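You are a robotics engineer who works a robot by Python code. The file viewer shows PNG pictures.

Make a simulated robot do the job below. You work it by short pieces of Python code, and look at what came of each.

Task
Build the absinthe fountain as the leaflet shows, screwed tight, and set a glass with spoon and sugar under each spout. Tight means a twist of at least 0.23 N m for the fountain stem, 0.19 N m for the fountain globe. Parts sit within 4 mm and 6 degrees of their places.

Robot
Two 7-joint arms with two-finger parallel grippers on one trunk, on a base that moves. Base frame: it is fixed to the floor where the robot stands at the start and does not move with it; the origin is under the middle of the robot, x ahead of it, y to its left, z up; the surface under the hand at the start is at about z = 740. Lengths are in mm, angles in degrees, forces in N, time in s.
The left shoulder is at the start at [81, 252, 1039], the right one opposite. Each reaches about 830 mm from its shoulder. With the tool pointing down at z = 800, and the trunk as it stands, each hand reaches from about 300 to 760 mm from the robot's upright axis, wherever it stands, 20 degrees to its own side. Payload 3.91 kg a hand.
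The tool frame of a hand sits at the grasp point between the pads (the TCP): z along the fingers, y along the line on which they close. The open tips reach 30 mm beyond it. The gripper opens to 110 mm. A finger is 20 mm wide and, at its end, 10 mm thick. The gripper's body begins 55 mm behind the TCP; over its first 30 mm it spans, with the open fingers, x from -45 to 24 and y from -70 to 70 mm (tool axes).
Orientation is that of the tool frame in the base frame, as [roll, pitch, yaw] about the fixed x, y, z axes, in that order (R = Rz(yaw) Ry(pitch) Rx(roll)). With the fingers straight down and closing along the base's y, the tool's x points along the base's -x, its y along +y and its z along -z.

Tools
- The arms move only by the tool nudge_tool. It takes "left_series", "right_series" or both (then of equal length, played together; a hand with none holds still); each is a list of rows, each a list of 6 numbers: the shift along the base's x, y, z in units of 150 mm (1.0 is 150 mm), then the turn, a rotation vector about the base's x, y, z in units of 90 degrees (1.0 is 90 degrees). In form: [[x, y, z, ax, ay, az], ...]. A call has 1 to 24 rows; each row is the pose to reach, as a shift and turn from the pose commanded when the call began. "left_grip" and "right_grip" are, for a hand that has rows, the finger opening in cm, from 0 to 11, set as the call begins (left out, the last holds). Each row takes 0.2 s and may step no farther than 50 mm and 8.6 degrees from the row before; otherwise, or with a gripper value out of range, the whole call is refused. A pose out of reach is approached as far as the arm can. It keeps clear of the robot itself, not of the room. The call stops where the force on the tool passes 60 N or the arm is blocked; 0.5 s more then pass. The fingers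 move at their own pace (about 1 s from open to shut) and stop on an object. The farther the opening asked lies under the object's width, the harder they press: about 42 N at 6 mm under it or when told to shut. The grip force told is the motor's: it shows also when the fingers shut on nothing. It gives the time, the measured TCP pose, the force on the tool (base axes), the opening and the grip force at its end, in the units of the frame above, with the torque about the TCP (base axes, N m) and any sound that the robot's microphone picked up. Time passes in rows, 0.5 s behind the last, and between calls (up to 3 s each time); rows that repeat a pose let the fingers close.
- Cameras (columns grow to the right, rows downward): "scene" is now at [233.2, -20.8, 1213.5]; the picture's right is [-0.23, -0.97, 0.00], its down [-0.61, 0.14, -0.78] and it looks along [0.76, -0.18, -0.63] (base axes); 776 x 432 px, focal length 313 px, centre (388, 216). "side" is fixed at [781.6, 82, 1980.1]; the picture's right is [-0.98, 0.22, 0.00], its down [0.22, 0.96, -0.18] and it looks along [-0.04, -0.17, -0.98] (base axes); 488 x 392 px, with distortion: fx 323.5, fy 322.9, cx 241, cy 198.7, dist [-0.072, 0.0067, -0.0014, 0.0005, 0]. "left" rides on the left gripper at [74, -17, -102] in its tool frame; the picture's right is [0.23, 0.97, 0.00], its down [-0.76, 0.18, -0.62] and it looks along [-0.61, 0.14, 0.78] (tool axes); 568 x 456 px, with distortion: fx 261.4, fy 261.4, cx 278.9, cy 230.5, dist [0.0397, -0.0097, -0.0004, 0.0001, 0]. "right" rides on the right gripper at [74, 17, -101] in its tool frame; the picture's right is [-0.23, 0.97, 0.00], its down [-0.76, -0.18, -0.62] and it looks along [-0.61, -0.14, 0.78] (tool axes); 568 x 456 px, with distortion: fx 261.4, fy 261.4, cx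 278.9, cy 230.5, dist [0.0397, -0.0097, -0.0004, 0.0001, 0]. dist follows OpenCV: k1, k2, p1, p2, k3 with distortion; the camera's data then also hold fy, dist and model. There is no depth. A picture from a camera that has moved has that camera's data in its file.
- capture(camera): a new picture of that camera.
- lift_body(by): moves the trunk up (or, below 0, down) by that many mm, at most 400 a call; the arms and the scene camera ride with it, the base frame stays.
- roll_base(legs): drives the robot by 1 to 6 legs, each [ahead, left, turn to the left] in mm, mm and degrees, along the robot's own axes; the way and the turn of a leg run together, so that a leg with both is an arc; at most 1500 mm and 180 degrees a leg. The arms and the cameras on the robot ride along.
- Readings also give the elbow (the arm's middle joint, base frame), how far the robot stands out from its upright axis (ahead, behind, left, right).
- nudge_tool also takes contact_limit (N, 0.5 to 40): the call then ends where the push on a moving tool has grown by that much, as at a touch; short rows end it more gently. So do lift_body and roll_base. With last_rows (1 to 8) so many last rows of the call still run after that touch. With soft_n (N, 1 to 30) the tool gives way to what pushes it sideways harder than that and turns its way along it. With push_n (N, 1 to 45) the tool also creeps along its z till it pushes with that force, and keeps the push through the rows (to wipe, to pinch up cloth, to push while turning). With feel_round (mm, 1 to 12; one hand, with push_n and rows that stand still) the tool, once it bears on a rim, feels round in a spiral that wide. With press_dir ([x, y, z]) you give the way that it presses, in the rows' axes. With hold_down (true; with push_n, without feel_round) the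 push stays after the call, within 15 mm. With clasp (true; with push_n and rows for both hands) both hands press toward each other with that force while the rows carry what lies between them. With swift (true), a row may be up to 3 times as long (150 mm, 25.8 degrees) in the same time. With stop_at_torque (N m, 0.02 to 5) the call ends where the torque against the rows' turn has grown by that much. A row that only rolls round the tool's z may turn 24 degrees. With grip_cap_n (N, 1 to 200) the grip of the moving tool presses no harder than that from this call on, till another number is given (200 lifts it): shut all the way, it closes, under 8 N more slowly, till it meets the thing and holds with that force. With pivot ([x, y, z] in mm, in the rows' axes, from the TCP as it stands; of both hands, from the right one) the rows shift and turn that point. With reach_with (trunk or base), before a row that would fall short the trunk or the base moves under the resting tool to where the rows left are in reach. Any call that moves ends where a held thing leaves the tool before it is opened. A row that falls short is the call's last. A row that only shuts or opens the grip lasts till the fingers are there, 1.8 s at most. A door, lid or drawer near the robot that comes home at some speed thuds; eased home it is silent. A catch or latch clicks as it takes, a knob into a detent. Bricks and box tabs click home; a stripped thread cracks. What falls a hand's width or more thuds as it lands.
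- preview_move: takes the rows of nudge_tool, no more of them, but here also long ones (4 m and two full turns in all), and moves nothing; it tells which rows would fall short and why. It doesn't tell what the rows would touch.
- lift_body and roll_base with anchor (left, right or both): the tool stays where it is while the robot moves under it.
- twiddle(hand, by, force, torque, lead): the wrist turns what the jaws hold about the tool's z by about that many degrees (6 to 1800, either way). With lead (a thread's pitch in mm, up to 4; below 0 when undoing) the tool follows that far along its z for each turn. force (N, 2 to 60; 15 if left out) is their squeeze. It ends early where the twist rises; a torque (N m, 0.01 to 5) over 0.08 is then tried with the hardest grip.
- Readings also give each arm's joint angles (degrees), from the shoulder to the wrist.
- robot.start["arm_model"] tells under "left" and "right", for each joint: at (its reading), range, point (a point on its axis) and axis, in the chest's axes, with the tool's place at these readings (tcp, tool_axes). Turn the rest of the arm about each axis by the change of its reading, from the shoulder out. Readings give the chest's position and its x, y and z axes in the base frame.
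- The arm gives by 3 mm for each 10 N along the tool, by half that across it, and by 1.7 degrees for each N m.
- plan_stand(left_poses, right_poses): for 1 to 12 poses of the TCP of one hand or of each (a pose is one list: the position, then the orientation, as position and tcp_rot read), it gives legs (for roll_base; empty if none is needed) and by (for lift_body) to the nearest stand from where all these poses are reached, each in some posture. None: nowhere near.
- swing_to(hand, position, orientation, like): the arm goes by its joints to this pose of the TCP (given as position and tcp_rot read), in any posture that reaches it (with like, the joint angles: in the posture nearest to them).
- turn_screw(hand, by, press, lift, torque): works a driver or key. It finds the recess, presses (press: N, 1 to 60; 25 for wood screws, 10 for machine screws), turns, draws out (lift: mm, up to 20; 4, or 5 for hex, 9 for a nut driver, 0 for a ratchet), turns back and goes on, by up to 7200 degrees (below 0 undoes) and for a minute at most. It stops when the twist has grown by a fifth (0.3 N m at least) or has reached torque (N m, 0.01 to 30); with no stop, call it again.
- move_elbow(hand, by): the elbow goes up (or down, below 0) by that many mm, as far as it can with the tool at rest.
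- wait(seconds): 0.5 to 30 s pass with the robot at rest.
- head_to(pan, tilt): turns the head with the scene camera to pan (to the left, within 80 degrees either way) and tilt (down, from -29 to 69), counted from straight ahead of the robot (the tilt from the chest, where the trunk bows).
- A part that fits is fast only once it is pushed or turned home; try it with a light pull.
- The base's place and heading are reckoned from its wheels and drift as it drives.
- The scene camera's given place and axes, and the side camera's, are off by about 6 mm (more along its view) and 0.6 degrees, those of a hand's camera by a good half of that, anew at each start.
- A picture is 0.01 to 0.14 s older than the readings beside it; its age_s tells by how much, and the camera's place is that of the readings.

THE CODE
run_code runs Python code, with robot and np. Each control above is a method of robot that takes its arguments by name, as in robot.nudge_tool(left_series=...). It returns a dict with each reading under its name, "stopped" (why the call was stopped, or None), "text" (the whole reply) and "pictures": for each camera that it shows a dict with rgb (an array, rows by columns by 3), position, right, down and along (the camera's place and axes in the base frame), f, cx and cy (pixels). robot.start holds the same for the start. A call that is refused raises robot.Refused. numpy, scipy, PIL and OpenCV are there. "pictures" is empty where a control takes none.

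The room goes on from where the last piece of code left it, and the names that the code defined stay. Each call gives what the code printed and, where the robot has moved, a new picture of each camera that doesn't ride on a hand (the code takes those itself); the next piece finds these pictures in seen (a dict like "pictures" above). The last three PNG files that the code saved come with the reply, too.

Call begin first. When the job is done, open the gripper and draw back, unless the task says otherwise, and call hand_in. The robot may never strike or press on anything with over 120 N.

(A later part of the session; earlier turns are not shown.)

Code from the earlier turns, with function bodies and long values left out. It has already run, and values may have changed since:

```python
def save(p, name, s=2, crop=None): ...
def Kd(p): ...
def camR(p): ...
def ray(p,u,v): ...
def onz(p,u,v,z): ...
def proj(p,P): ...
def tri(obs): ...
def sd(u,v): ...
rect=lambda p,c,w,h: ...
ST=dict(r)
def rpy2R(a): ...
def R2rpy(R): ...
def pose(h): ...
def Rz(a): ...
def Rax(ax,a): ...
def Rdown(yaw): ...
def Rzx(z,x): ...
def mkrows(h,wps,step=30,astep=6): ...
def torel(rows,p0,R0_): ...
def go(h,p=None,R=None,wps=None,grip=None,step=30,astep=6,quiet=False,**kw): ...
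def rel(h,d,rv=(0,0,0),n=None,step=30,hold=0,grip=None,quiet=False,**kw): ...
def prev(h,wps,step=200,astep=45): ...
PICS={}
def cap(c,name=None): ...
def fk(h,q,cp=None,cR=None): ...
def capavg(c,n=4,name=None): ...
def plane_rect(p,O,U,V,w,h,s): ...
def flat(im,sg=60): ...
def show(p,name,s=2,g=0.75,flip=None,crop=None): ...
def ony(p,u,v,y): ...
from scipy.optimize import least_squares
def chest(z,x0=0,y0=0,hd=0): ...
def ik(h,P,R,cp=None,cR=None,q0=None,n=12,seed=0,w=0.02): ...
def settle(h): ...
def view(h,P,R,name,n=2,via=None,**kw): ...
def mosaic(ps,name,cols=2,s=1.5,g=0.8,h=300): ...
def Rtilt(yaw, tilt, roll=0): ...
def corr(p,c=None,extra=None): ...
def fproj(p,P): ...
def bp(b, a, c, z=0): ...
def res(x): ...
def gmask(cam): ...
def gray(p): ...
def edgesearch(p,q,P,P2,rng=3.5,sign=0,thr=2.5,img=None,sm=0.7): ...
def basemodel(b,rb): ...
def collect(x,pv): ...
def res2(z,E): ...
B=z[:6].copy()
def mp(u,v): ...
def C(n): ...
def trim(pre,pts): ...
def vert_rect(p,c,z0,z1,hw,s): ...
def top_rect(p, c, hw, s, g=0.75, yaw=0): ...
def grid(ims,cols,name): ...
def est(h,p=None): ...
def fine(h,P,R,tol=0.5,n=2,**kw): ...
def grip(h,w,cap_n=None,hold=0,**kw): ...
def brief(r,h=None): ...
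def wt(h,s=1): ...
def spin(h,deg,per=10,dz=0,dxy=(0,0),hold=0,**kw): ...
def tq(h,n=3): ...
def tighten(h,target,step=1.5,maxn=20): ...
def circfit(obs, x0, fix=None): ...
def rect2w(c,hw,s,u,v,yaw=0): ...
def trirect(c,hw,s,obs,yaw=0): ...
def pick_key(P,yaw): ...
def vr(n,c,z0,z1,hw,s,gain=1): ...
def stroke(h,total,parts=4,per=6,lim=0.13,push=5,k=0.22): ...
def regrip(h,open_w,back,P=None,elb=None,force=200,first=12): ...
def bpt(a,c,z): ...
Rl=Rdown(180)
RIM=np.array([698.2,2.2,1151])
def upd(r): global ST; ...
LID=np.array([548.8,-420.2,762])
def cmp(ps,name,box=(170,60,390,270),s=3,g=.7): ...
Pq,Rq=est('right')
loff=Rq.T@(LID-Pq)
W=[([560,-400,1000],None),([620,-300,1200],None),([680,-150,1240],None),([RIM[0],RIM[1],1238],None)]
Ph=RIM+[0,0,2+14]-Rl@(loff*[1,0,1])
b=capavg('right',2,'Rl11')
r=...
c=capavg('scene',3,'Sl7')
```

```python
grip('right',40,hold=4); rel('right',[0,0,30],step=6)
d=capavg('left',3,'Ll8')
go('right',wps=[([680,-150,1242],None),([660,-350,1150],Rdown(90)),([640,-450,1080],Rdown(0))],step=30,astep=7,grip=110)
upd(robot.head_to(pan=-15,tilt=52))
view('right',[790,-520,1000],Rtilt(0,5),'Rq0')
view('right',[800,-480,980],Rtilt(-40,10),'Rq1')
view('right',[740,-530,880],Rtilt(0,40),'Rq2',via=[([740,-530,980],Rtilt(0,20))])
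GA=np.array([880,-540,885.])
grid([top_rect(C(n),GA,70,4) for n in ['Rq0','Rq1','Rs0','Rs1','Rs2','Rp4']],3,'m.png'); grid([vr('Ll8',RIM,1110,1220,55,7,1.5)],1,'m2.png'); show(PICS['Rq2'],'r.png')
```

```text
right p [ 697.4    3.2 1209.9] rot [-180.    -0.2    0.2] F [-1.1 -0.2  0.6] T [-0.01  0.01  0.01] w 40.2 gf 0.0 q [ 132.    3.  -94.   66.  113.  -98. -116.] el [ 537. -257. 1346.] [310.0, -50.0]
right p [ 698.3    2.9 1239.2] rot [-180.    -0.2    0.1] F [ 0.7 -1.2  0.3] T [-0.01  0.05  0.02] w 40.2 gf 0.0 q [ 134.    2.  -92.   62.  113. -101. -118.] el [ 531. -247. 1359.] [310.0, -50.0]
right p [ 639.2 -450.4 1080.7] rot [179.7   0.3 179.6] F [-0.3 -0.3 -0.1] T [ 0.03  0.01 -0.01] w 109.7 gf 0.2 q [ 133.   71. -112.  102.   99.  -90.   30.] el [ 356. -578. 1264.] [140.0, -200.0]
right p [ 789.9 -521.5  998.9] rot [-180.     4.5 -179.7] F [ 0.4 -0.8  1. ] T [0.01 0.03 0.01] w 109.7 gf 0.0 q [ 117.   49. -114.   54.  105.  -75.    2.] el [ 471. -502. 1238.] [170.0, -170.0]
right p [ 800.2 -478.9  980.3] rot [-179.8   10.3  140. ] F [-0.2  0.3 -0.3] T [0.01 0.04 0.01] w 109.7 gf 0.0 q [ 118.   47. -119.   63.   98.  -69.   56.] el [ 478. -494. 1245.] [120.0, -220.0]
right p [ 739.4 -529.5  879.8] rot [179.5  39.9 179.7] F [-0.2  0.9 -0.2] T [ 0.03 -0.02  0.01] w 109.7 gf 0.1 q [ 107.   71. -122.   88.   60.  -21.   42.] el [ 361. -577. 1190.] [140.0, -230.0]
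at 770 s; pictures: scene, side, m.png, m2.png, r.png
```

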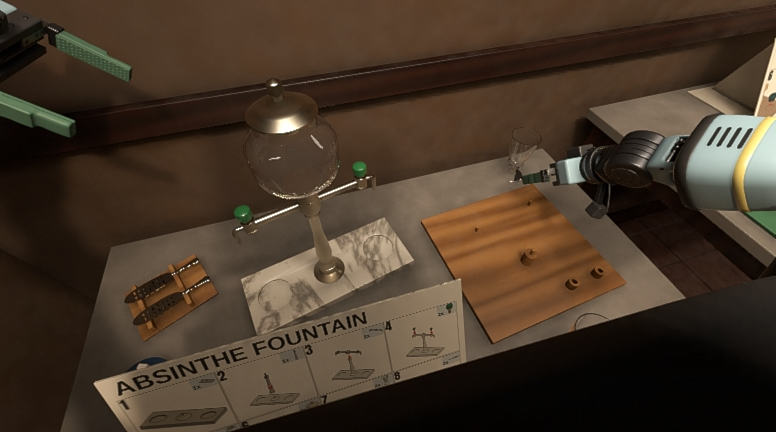

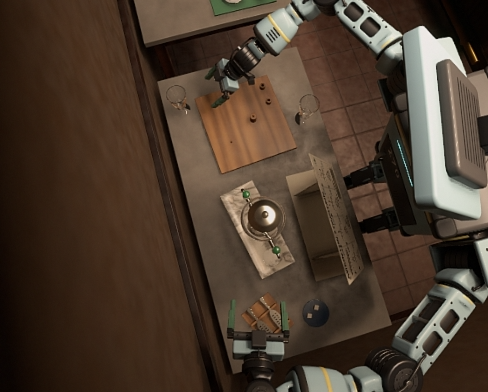

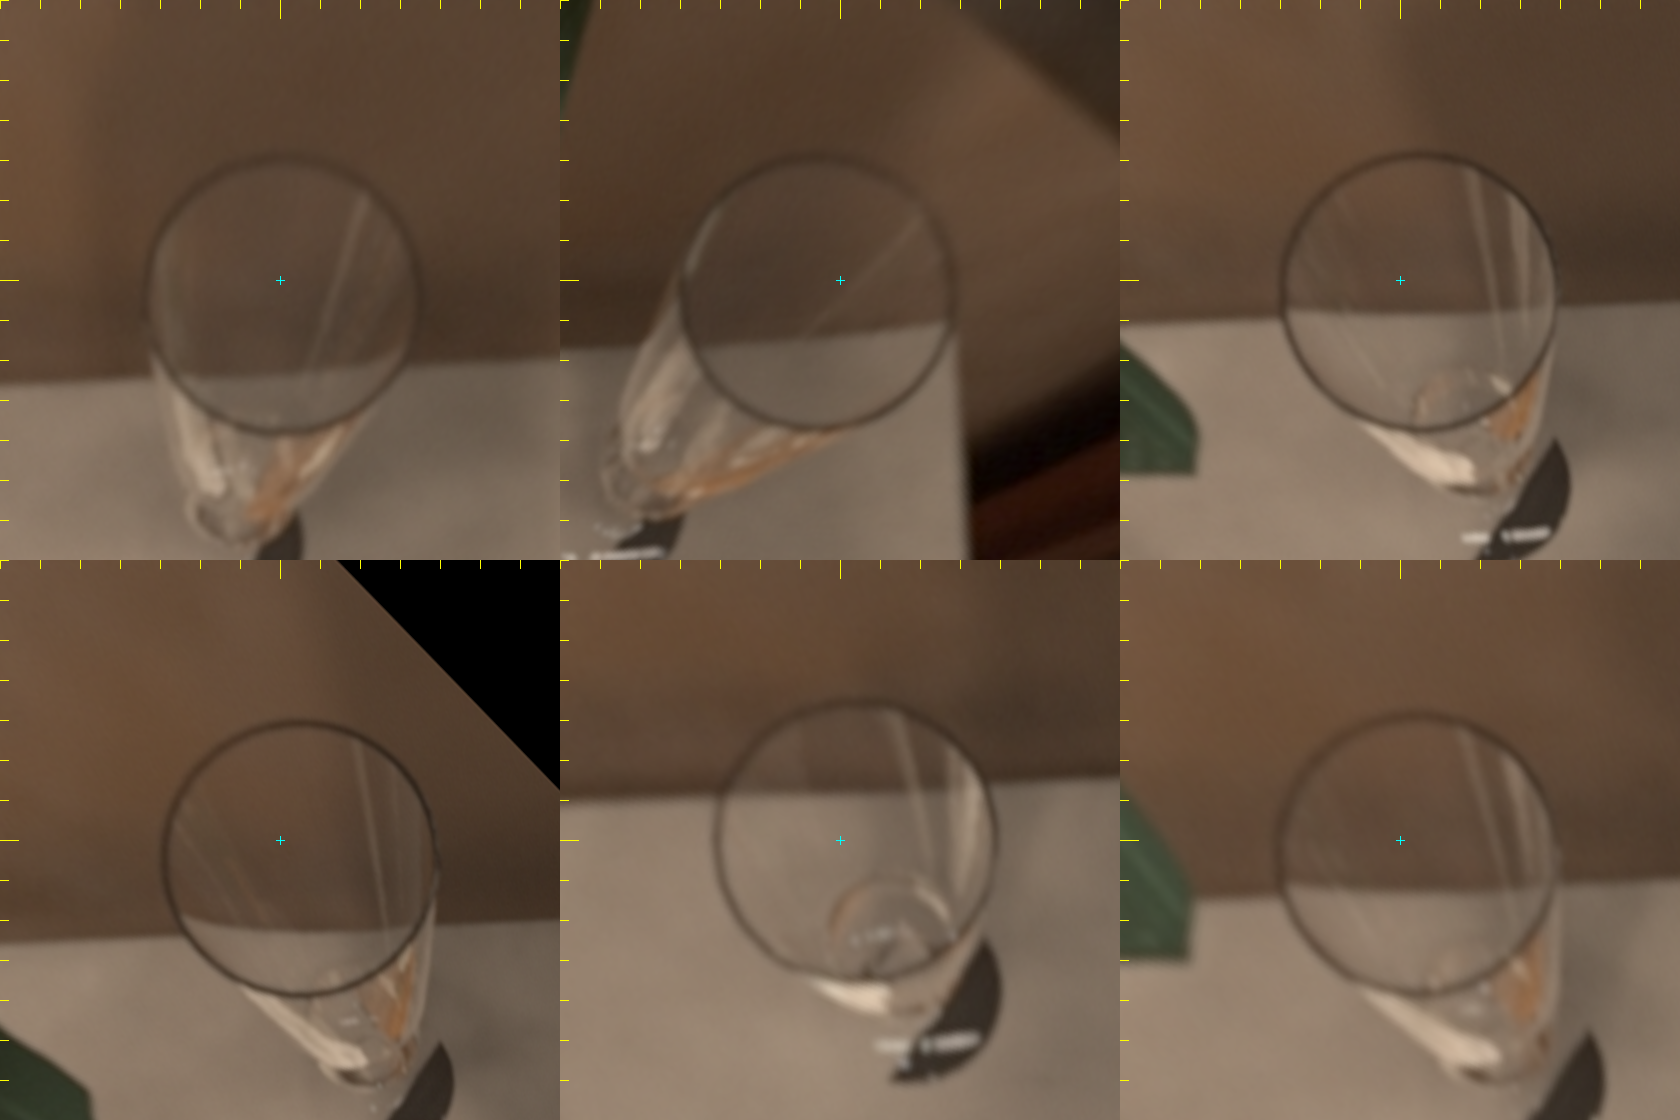

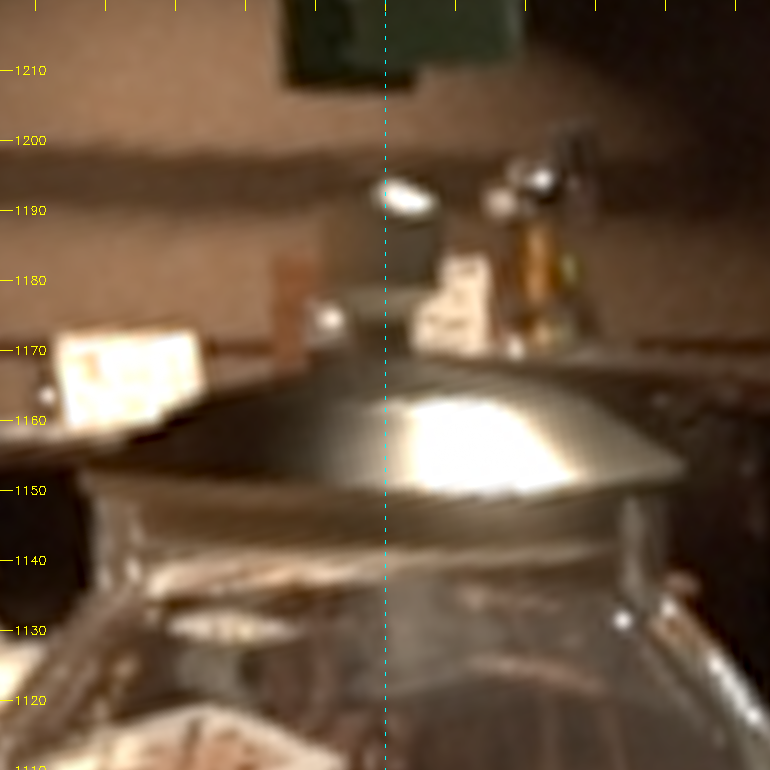

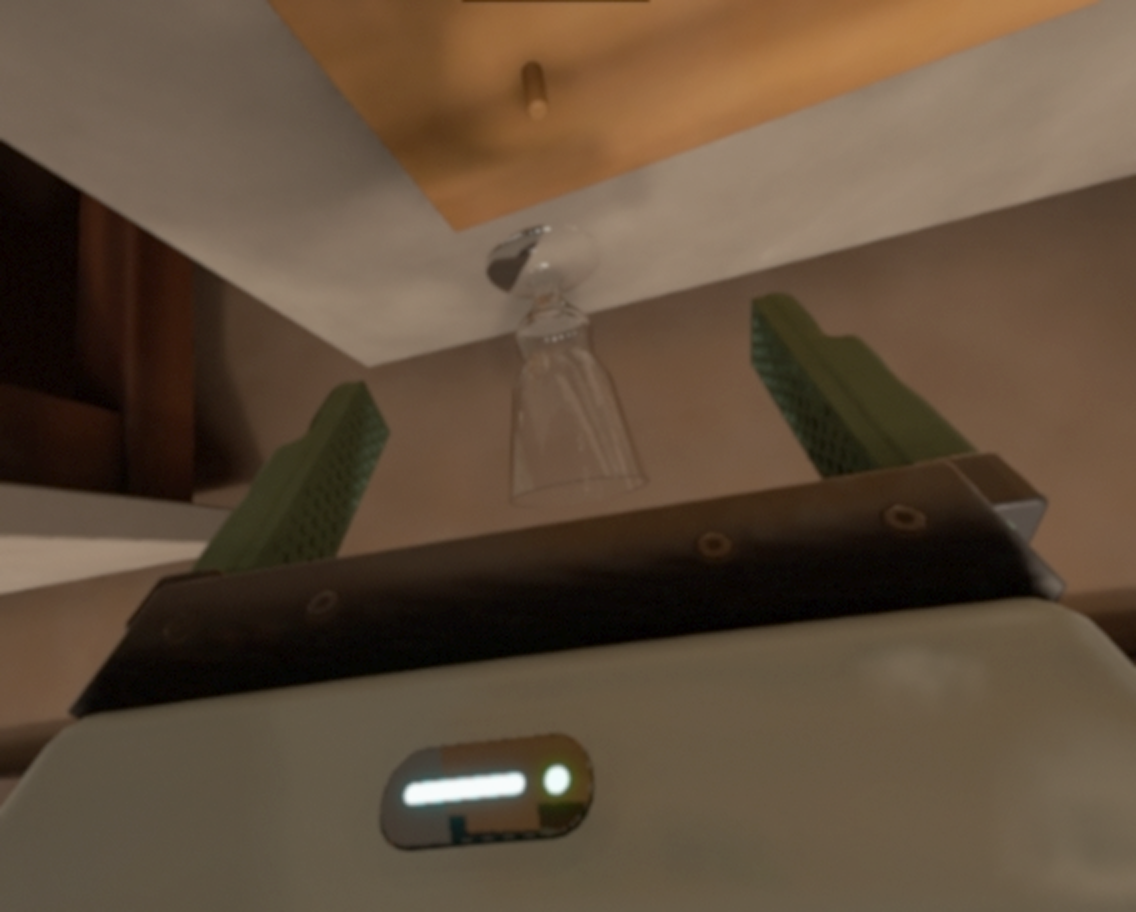

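```python
GA,e=trirect(np.array([880,-540,885.]),70,4,[('Rq0',284,293),('Rq1',258,292),('Rs0',299,291),('Rs1',300,298),('Rs2',296,281),('Rp4',297,293)]); print(GA,e)
grid([vr('Rq2',GA,720,900,50,6,1.4),vr('Ls0',GA,720,900,50,6,1.4),vr('La3',GA,720,900,50,6,1.4)],3,'m.png')
GB=np.array([412,-392,GA[2]])
grid([top_rect(C(n),GB,70,4) for n in ['Rp4','Rs2','Rg6','Rp5','Rp3','Rg2']],3,'m2.png')
```

```text
[ 883.91 -542.11  874.56] [1.1, 0.7, 0.6, 0.3, 0.4, 1.0]
at 770 s; pictures: m.png, m2.png
```

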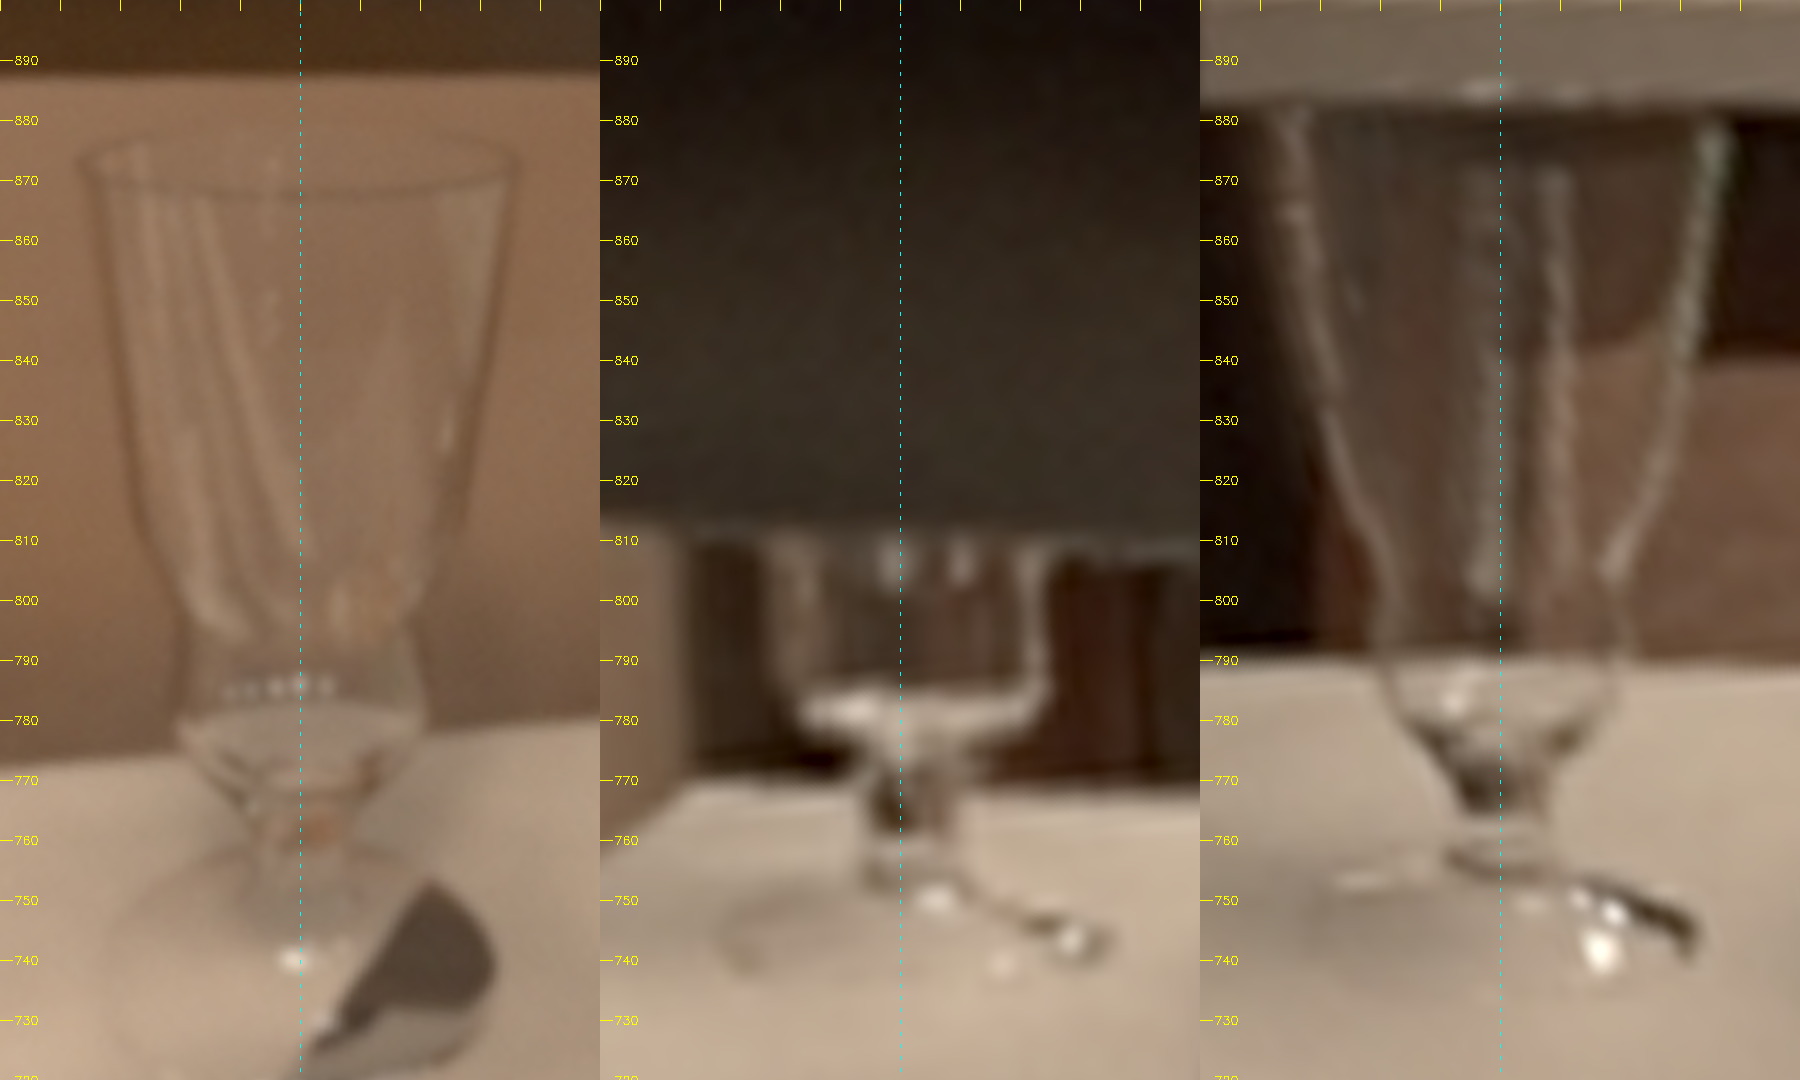

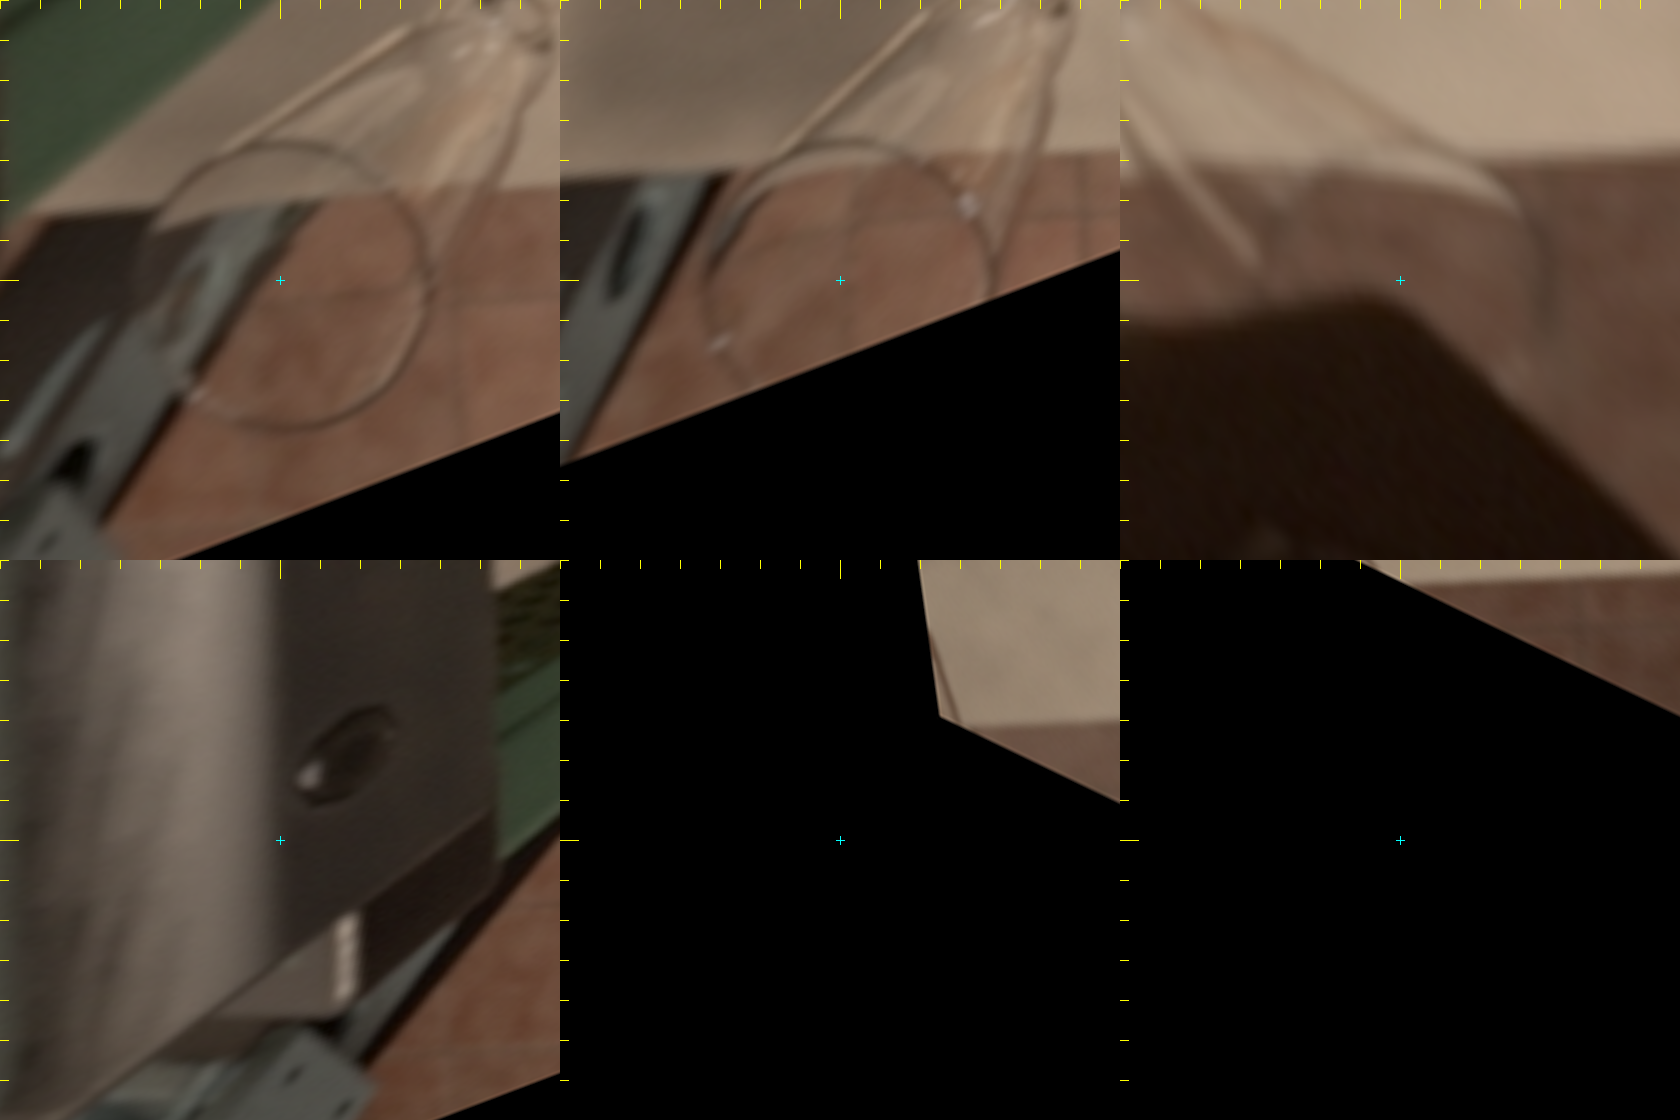

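```python
GA=np.array([883.9,-542.1,874.3]); GB=np.array([411,-393,874.3])
RA=Rtilt(-20,58); PA=np.array([GA[0],GA[1],848])-8*RA[:,2]
RECR=bpt(-119.6,0.3,760);RECL=bpt(119.6,0.3,760); print(RECR,RECL)
RP=Rtilt(80,58); PP=np.array([RECR[0],RECR[1],848+19])-8*RP[:,2]
hA=np.array([np.cos(np.radians(-20)),np.sin(np.radians(-20)),0])
W=[(PA-hA*100+[0,0,20],RA),(PA,RA),(PA+[0,0,70],RA),([800,-400,930],Rtilt(30,58)),(PP+[-15,-110,35],RP),(PP+[0,0,15],RP),(PP,RP)]
prev('right',W,step=60,astep=20)
for P,R in W[1:]:
    o=ik('right',np.array(P,float),R,q0=ST['right_joint angles'],n=1); print(P,[(round(a),b.round(0),c.round(0)) for a,b,c in o[:1]])
```

```text
[ 727.33 -113.15  760.  ] [669.26 118.9  760.  ]
every row is in reach
[ 877.52 -539.78  852.24] [(52, array([ 72.,  46., -73.,  54.,  15., -26.,  73.]), array([ 442., -491., 1072.]))]
[ 877.52 -539.78  922.24] [(64, array([ 78.,  53., -75.,  66.,  24., -34.,  67.]), array([ 431., -518., 1107.]))]
[800, -400, 930] [(36, array([ 100.,   64., -111.,   86.,  -34.,    7.,  118.]), array([ 400., -557., 1177.]))]
[ 711.15 -229.83  906.24] [(48, array([ 89.,  54., -99.,  86., -32.,  40.,  89.]), array([ 438., -523., 1137.]))]
[ 726.15 -119.83  886.24] [(13, array([ 109.,   32., -134.,   84.,   21.,   27.,   57.]), array([ 526., -429., 1194.]))]
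[ 726.15 -119.83  871.24] [(51, array([ 84.,  40., -96.,  82., -41.,  31.,  99.]), array([ 483., -460., 1098.]))]
at 770 s; pictures: scene, side
```

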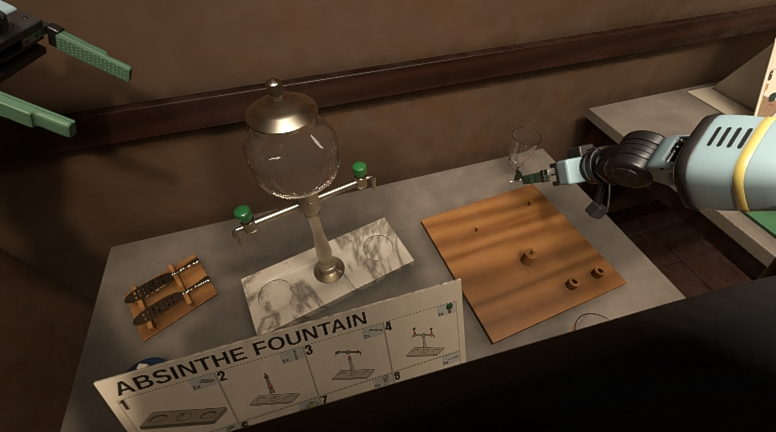

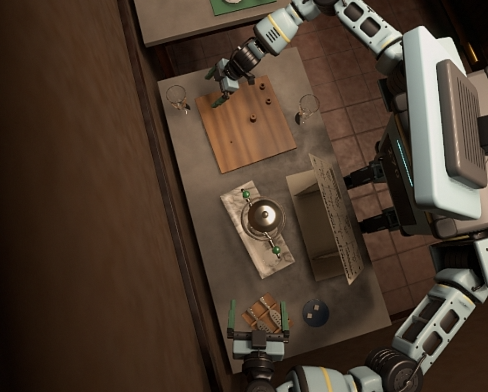

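```python
TG=52
RA=Rtilt(-10,TG); PA=np.array([GA[0],GA[1],850])-11*RA[:,2]
RP=Rtilt(80,TG); PP=np.array([RECR[0],RECR[1],850+19])-11*RP[:,2]
go('right',[770,-520,900],RA,step=20,astep=5)
for P,R in [([790,-460,930],Rtilt(10,TG)),([780,-380,930],Rtilt(35,TG)),([740,-300,920],Rtilt(60,TG)),(PP+[-15,-100,25],RP)]:
    go('right',P,R,step=15,astep=4)
a=capavg('right',2,'Rr0'); show(a,'r.png')
```

```text
right p [ 771.  -521.8  900.3] rot [179.9  52.2 169.7] F [0.3 2.  0.1] T [-0.01 -0.01 -0.03] w 109.7 gf 0.1 q [  93.   70. -104.   91.   20.  -29.   82.] el [ 363. -574. 1165.] [300.0, -280.0]
right p [ 788.9 -458.6  929.2] rot [-179.6   52.1 -169.4] F [-0.5  0.1 -0.3] T [-0.02 -0.01  0.03] w 109.7 gf 0.1 q [ 106.   68. -116.   91.   41.  -15.   55.] el [ 383. -568. 1193.] [300.0, -280.0]
right p [ 780.6 -378.4  928.6] rot [ 180.    51.6 -145.2] F [-0.8 -0.3 -0.7] T [ 0.   -0.04  0.  ] w 109.7 gf 0.0 q [ 126.   55. -147.   90.   33.    9.   64.] el [ 434. -531. 1245.] [110.0, -320.0]
right p [ 740.5 -301.5  920.7] rot [ 179.7   52.4 -120.2] F [-0.3  0.4  0.5] T [ 0.03  0.03 -0.01] w 109.7 gf 0.1 q [ 119.   54. -139.   90.    4.   23.   75.] el [ 446. -525. 1229.] [100.0, -290.0]
right p [ 711.8 -220.3  901.3] rot [-179.8   52.   -99.6] F [0.5 0.4 0.3] T [0.01 0.   0.  ] w 109.7 gf 0.1 q [ 110.   48. -129.   88.  -11.   32.   78.] el [ 474. -501. 1201.] [110.0, -280.0]
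at 778 s; pictures: scene, side, r.png
```

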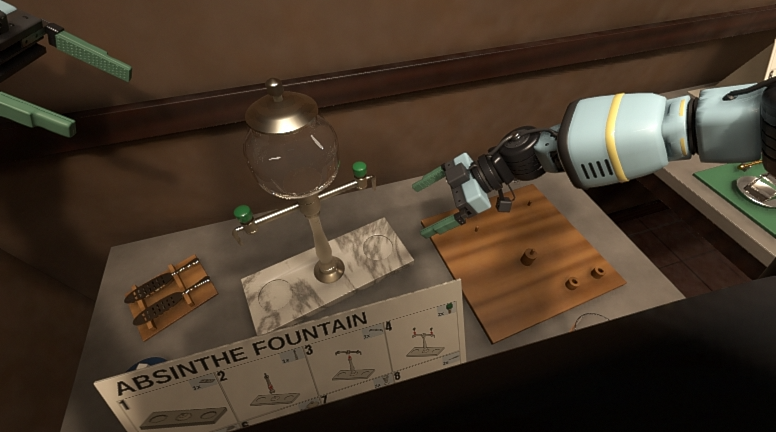

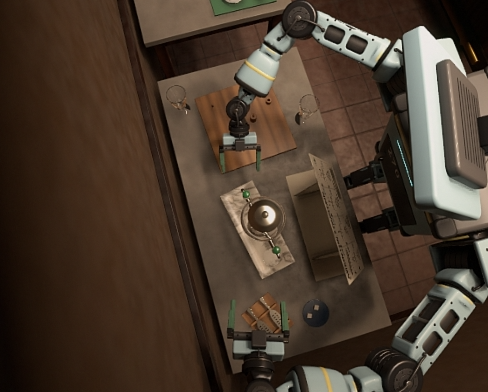

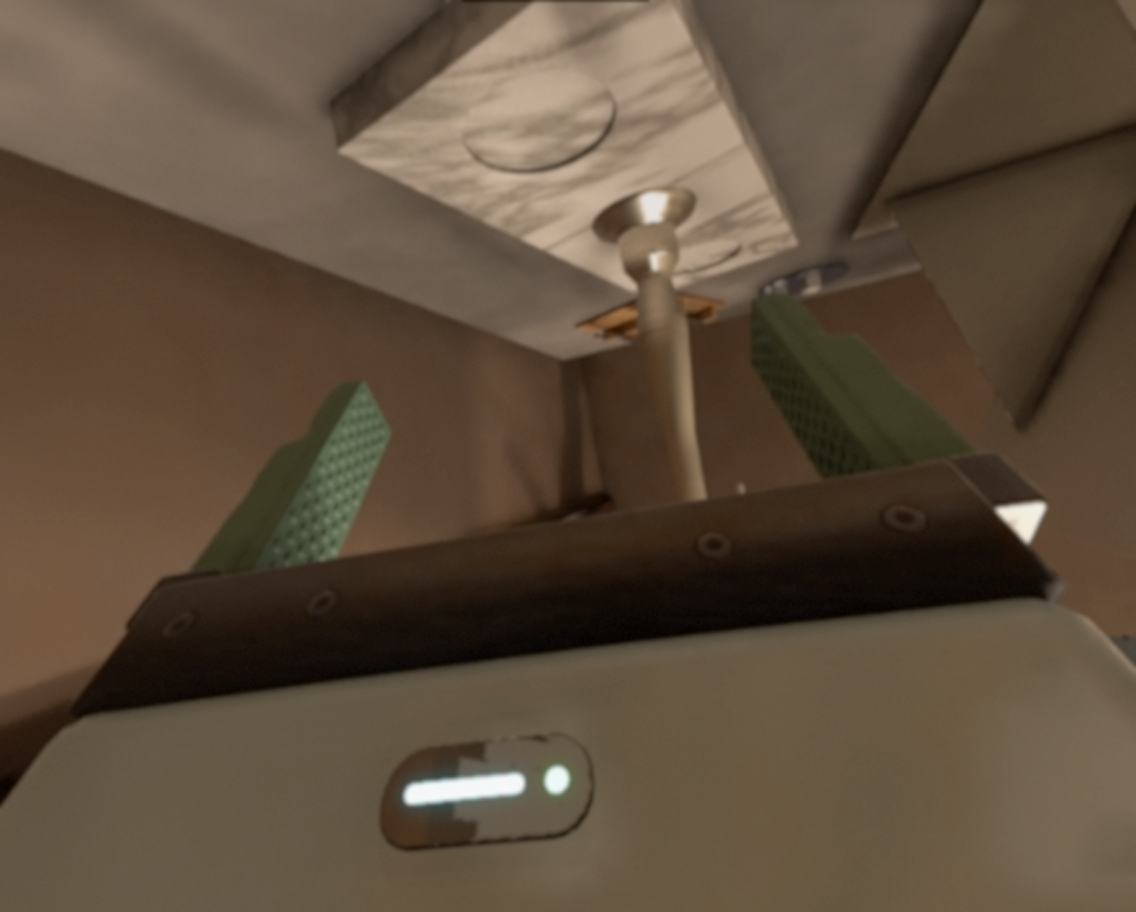

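```python
hA=Rz(-10)@np.array([1,0,0.])
for P,R in [([740,-300,920],Rtilt(60,TG)),([780,-380,930],Rtilt(35,TG)),([780,-460,920],Rtilt(10,TG)),(PA-hA*100+[0,0,20],RA)]:
    go('right',P,R,step=20,astep=5,quiet=True)
a=view('right',PA-hA*70+[0,0,5],RA,'Rr1')
grid([vr('Rr1',GA,720,900,50,5,1.4)],1,'m.png')
r=go('right',PA,RA,step=4,contact_limit=2); assert not r['stopped']
fine('right',PA,RA)
b=capavg('right',2,'Rr2'); show(b,'r.png'); c=capavg('scene',2); show(c,'s.png',5,crop=(460,100,620,220))
```

```text
right p [ 807.  -530.   861.1] rot [-179.6   52.   170. ] F [-0.4  0.   0.3] T [ 0.01  0.04 -0.01] w 109.7 gf 0.1 q [ 100.   59. -123.   76.   11.  -21.  102.] el [ 423. -542. 1173.] [300.0, -300.0]
right p [ 874.9 -540.5  856.6] rot [179.7  51.9 169.9] F [-0.4 -0.2 -0.5] T [0.03 0.   0.03] w 109.7 gf 0.0 q [  99.   44. -130.   52.   24.   -8.  100.] el [ 482. -486. 1156.] [280.0, -330.0]
fine right [ 875.11 -542.12  856.72] err [-0.25 -1.52 -0.05] [ 0.12 -0.    0.09]
at 790 s; pictures: scene, side, m.png, r.png, s.png
```

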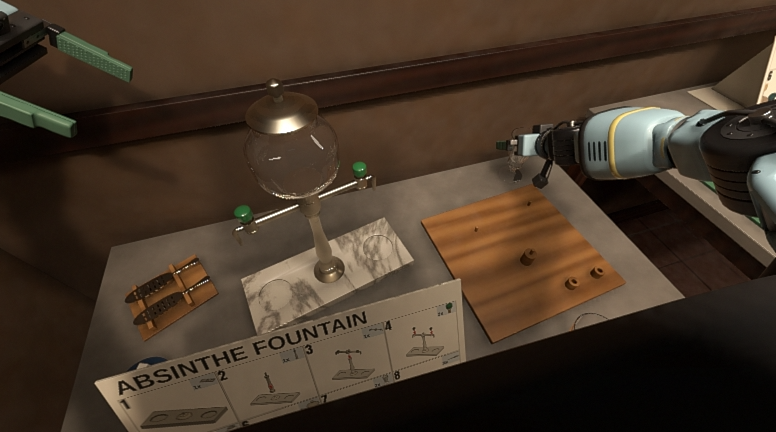

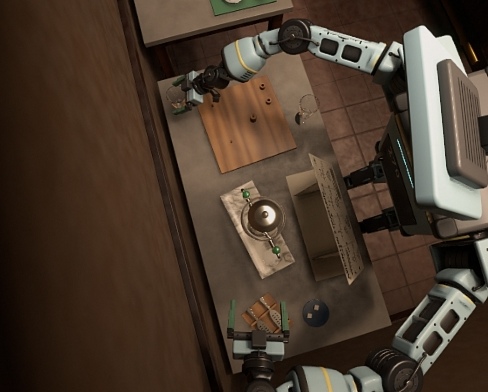

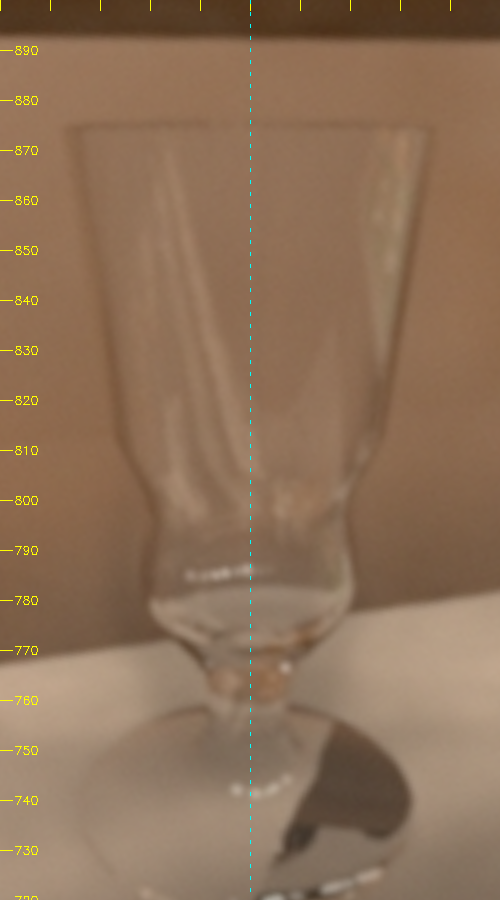

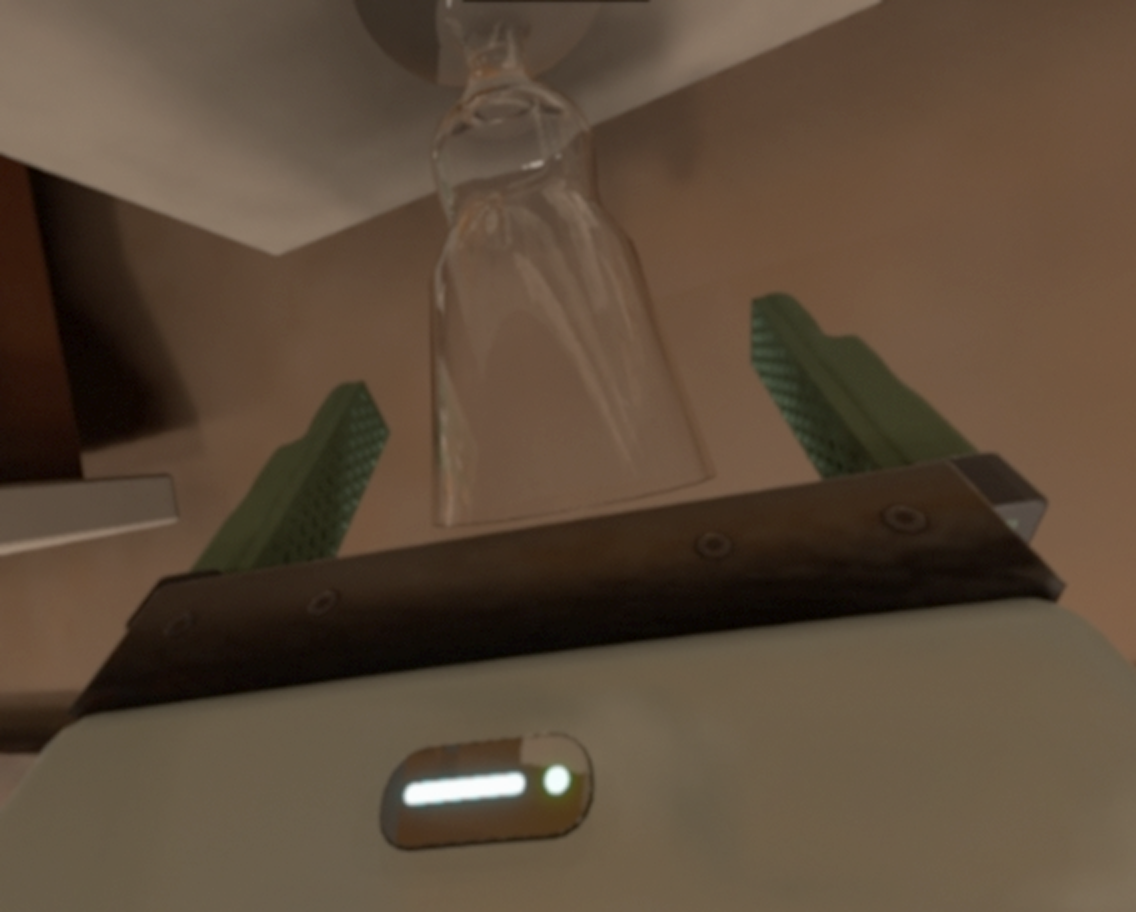

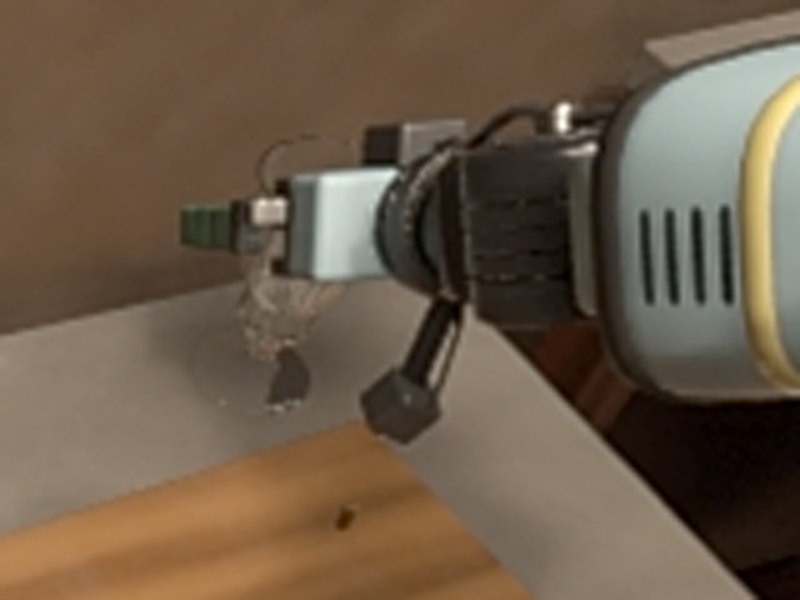

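```python
rel('right',[0,1.2,0],n=1,hold=2,grip=78,grip_cap_n=5)
grip('right',58,cap_n=5,hold=8)
a=capavg('right',2,'Rr3')
grip('right',58,cap_n=14,hold=4)
Pq,Rq=est('right'); aoff=Rq.T@(np.array([GA[0],GA[1],740])-Pq); print(aoff)
b=capavg('right',2,'Rr4')
rel('right',[0,0,8],n=8,hold=1); wt('right',2)
c=capavg('right',2,'Rr5'); cmp([PICS['Rr2'],a,b,c],'m.png',box=(170,0,390,290),s=2)
```

```text
right p [ 875.3 -539.9  857.6] rot [179.8  51.9 169.9] F [ 0.9 -0.7  0.1] T [-0.04  0.02 -0.01] w 96.5 gf 0.1 q [  99.   44. -130.   52.   24.   -7.  100.] el [ 478. -486. 1157.] [280.0, -320.0]
right p [ 875.3 -540.1  857.6] rot [179.6  52.  169.8] F [ 0.1 -0.6 -0.1] T [ 0.03  0.01 -0.01] w 70.4 gf 4.8 q [  99.   44. -130.   52.   24.   -7.  100.] el [ 478. -486. 1157.] [280.0, -320.0]
right p [ 875.4 -539.7  857.7] rot [-180.    51.9  170.1] F [1.1 0.3 0.6] T [ 0.14 -0.02  0.01] w 70.2 gf 11.5 q [ 100.   44. -130.   52.   24.   -7.   99.] el [ 482. -488. 1155.] [280.0, -320.0]
[87.39  0.01 79.87]
right p [ 875.7 -540.6  866. ] rot [-179.6   52.   170.4] F [ 0.2  0.1 -2.6] T [0.03 0.03 0.  ] w 70.2 gf 11.6 q [ 102.   45. -132.   53.   26.   -8.   99.] el [ 477. -488. 1163.] [280.0, -320.0]
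right p [ 875.9 -540.5  866. ] rot [-179.6   52.   170.4] F [-0.4 -0.1 -2.1] T [0.   0.04 0.01] w 70.2 gf 11.6 q [ 102.   45. -132.   53.   26.   -8.   99.] el [ 477. -488. 1163.]
at 800 s; pictures: scene, side, m.png
```

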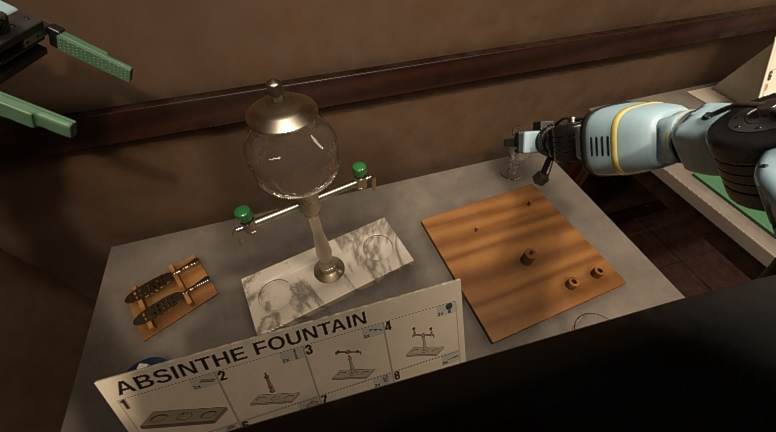

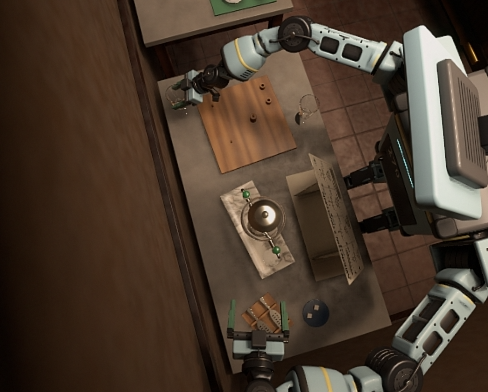

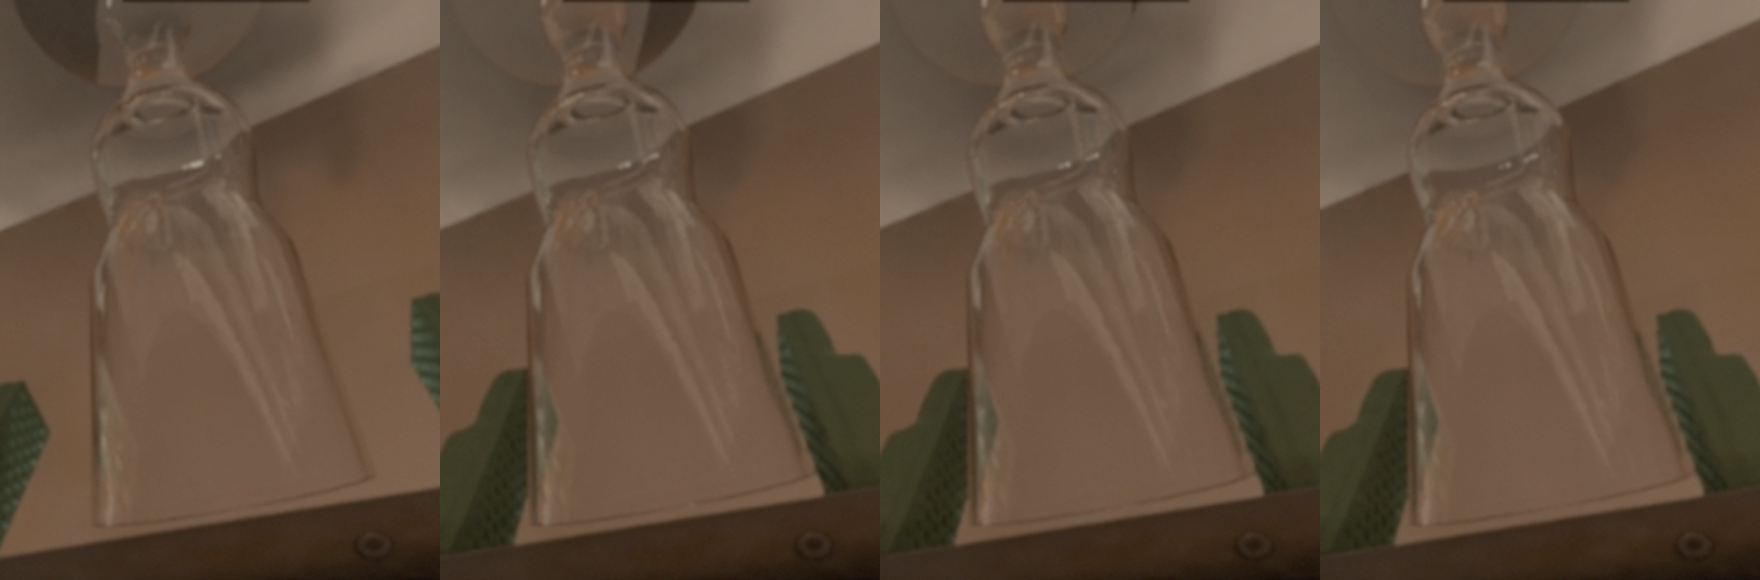

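```python
def fitbase(ps,b0,free=(0,1,3),rngs=(6,3.5,3),draw=None):
    b=np.array(b0,float); free=list(free); qs=[corr(PICS[p] if isinstance(p,str) else p) for p in ps]
    for rg in rngs:
        P,P2,kind=basemodel(b,33.74); E=[]
        for q in qs:
            cl=Rz(b[3]).T@(q['position']-b[:3])
            hid={0:cl[0]<-b[5]/2-3,1:cl[0]>b[5]/2+3,2:cl[1]>b[4]/2+3,3:cl[1]<-b[4]/2-3,4:False}
            e=[o for o in edgesearch(q,q,P,P2,rng=rg) if not hid[kind[o[0]]]]
            E.append((np.array([o[0] for o in e],int),np.array([o[1] for o in e]).reshape(-1,2),np.array([o[2] for o in e]).reshape(-1,2)))
        def f(x):
            bb=b.copy(); bb[free]=x; P,_,_=basemodel(bb,33.74)
            return np.concatenate([((fproj(q,P[i])-uv)*nn).sum(1) for q,(i,uv,nn) in zip(qs,E) if len(i)])
        s=least_squares(f,b[free],loss='cauchy',f_scale=.6); b[free]=s.x
    print('base',b[:4],'n',len(s.fun),'med',np.median(np.abs(s.fun)).round(2))
    return b
for ns in (['Ra7'],['Ra8'],['Ra9'],['Rr0'],['Rg6'],['Ra7','Ra8','Ra9','Rr0','Rg6']): B2=fitbase(ns,B)
RECR=bp(B2,-119.6,0)[0]; RECL=bp(B2,119.6,0)[0]; print(RECR,RECL)
Ph=np.array([RECR[0],RECR[1],772])-RP@aoff
go('right',[865,-540,915],RA,step=10,quiet=True)
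for P,R in [([820,-470,925],Rtilt(10,TG)),([795,-385,925],Rtilt(35,TG)),([760,-300,915],Rtilt(60,TG)),(Ph+[-10,-90,10],RP),(Ph+[0,0,5],RP)]:
    r=go('right',P,R,step=12,astep=3); assert not r['stopped']
go('right',Ph,RP,step=5,quiet=True); fine('right',Ph,RP,n=3)
b=capavg('right',2,'Rr6'); cmp([PICS['Rr5'],b],'m.png',box=(150,0,410,290),s=3)
```

```text
base [698.01   2.74 762.89  14.3 ] n 113 med 0.34
base [697.31   2.71 762.89  14.05] n 117 med 0.2
base [699.45   4.26 762.89  13.93] n 109 med 0.19
base [697.55   2.5  762.89  14.08] n 87 med 0.14
base [699.58   3.3  762.89  14.16] n 124 med 0.46
base [697.77   2.98 762.89  14.2 ] n 551 med 0.6
[ 727.11 -112.96  762.89] [668.43 118.93 762.89]
right p [ 820.6 -469.1  925. ] rot [-179.9   51.9 -170. ] F [ 0.5 -0.1 -1.8] T [0.01 0.01 0.01] w 70.2 gf 11.7 q [ 117.   59. -135.   82.   30.   -7.   76.] el [ 424. -543. 1220.] [150.0, -310.0]
right p [ 794.9 -385.4  925.3] rot [ 180.    52.2 -145. ] F [ 0.2 -0.6 -1.8] T [-0.01  0.01  0.04] w 70.2 gf 11.6 q [ 121.   55. -143.   85.   25.   11.   71.] el [ 438. -532. 1235.] [110.0, -320.0]
right p [ 759.4 -300.   914.4] rot [ 180.    52.1 -120.3] F [-0.4 -0.1 -2.9] T [ 0.   -0.03  0.01] w 70.2 gf 11.6 q [ 115.   51. -135.   85.    2.   25.   78.] el [ 452. -516. 1220.] [110.0, -290.0]
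right p [ 716.1 -211.1  900. ] rot [179.8  51.7 -99.8] F [ 0.4 -0.4 -1.3] T [-0.05  0.02  0.02] w 70.2 gf 11.7 q [ 109.   46. -128.   87.  -11.   32.   79.] el [ 481. -492. 1201.] [110.0, -280.0]
right p [ 724.6 -121.8  894.5] rot [ 179.9   52.3 -100.2] F [-1.   0.4 -1.7] T [-0.02  0.01  0.01] w 70.2 gf 12.1 q [ 107.   35. -126.   86.   -9.   23.   84.] el [ 521. -444. 1192.] [120.0, -290.0]
fine right [ 724.77 -121.68  890.28] err [-0.76  0.28  0.24] [ 0.16  0.02 -0.2 ]
at 815 s; pictures: scene, side, m.png
```

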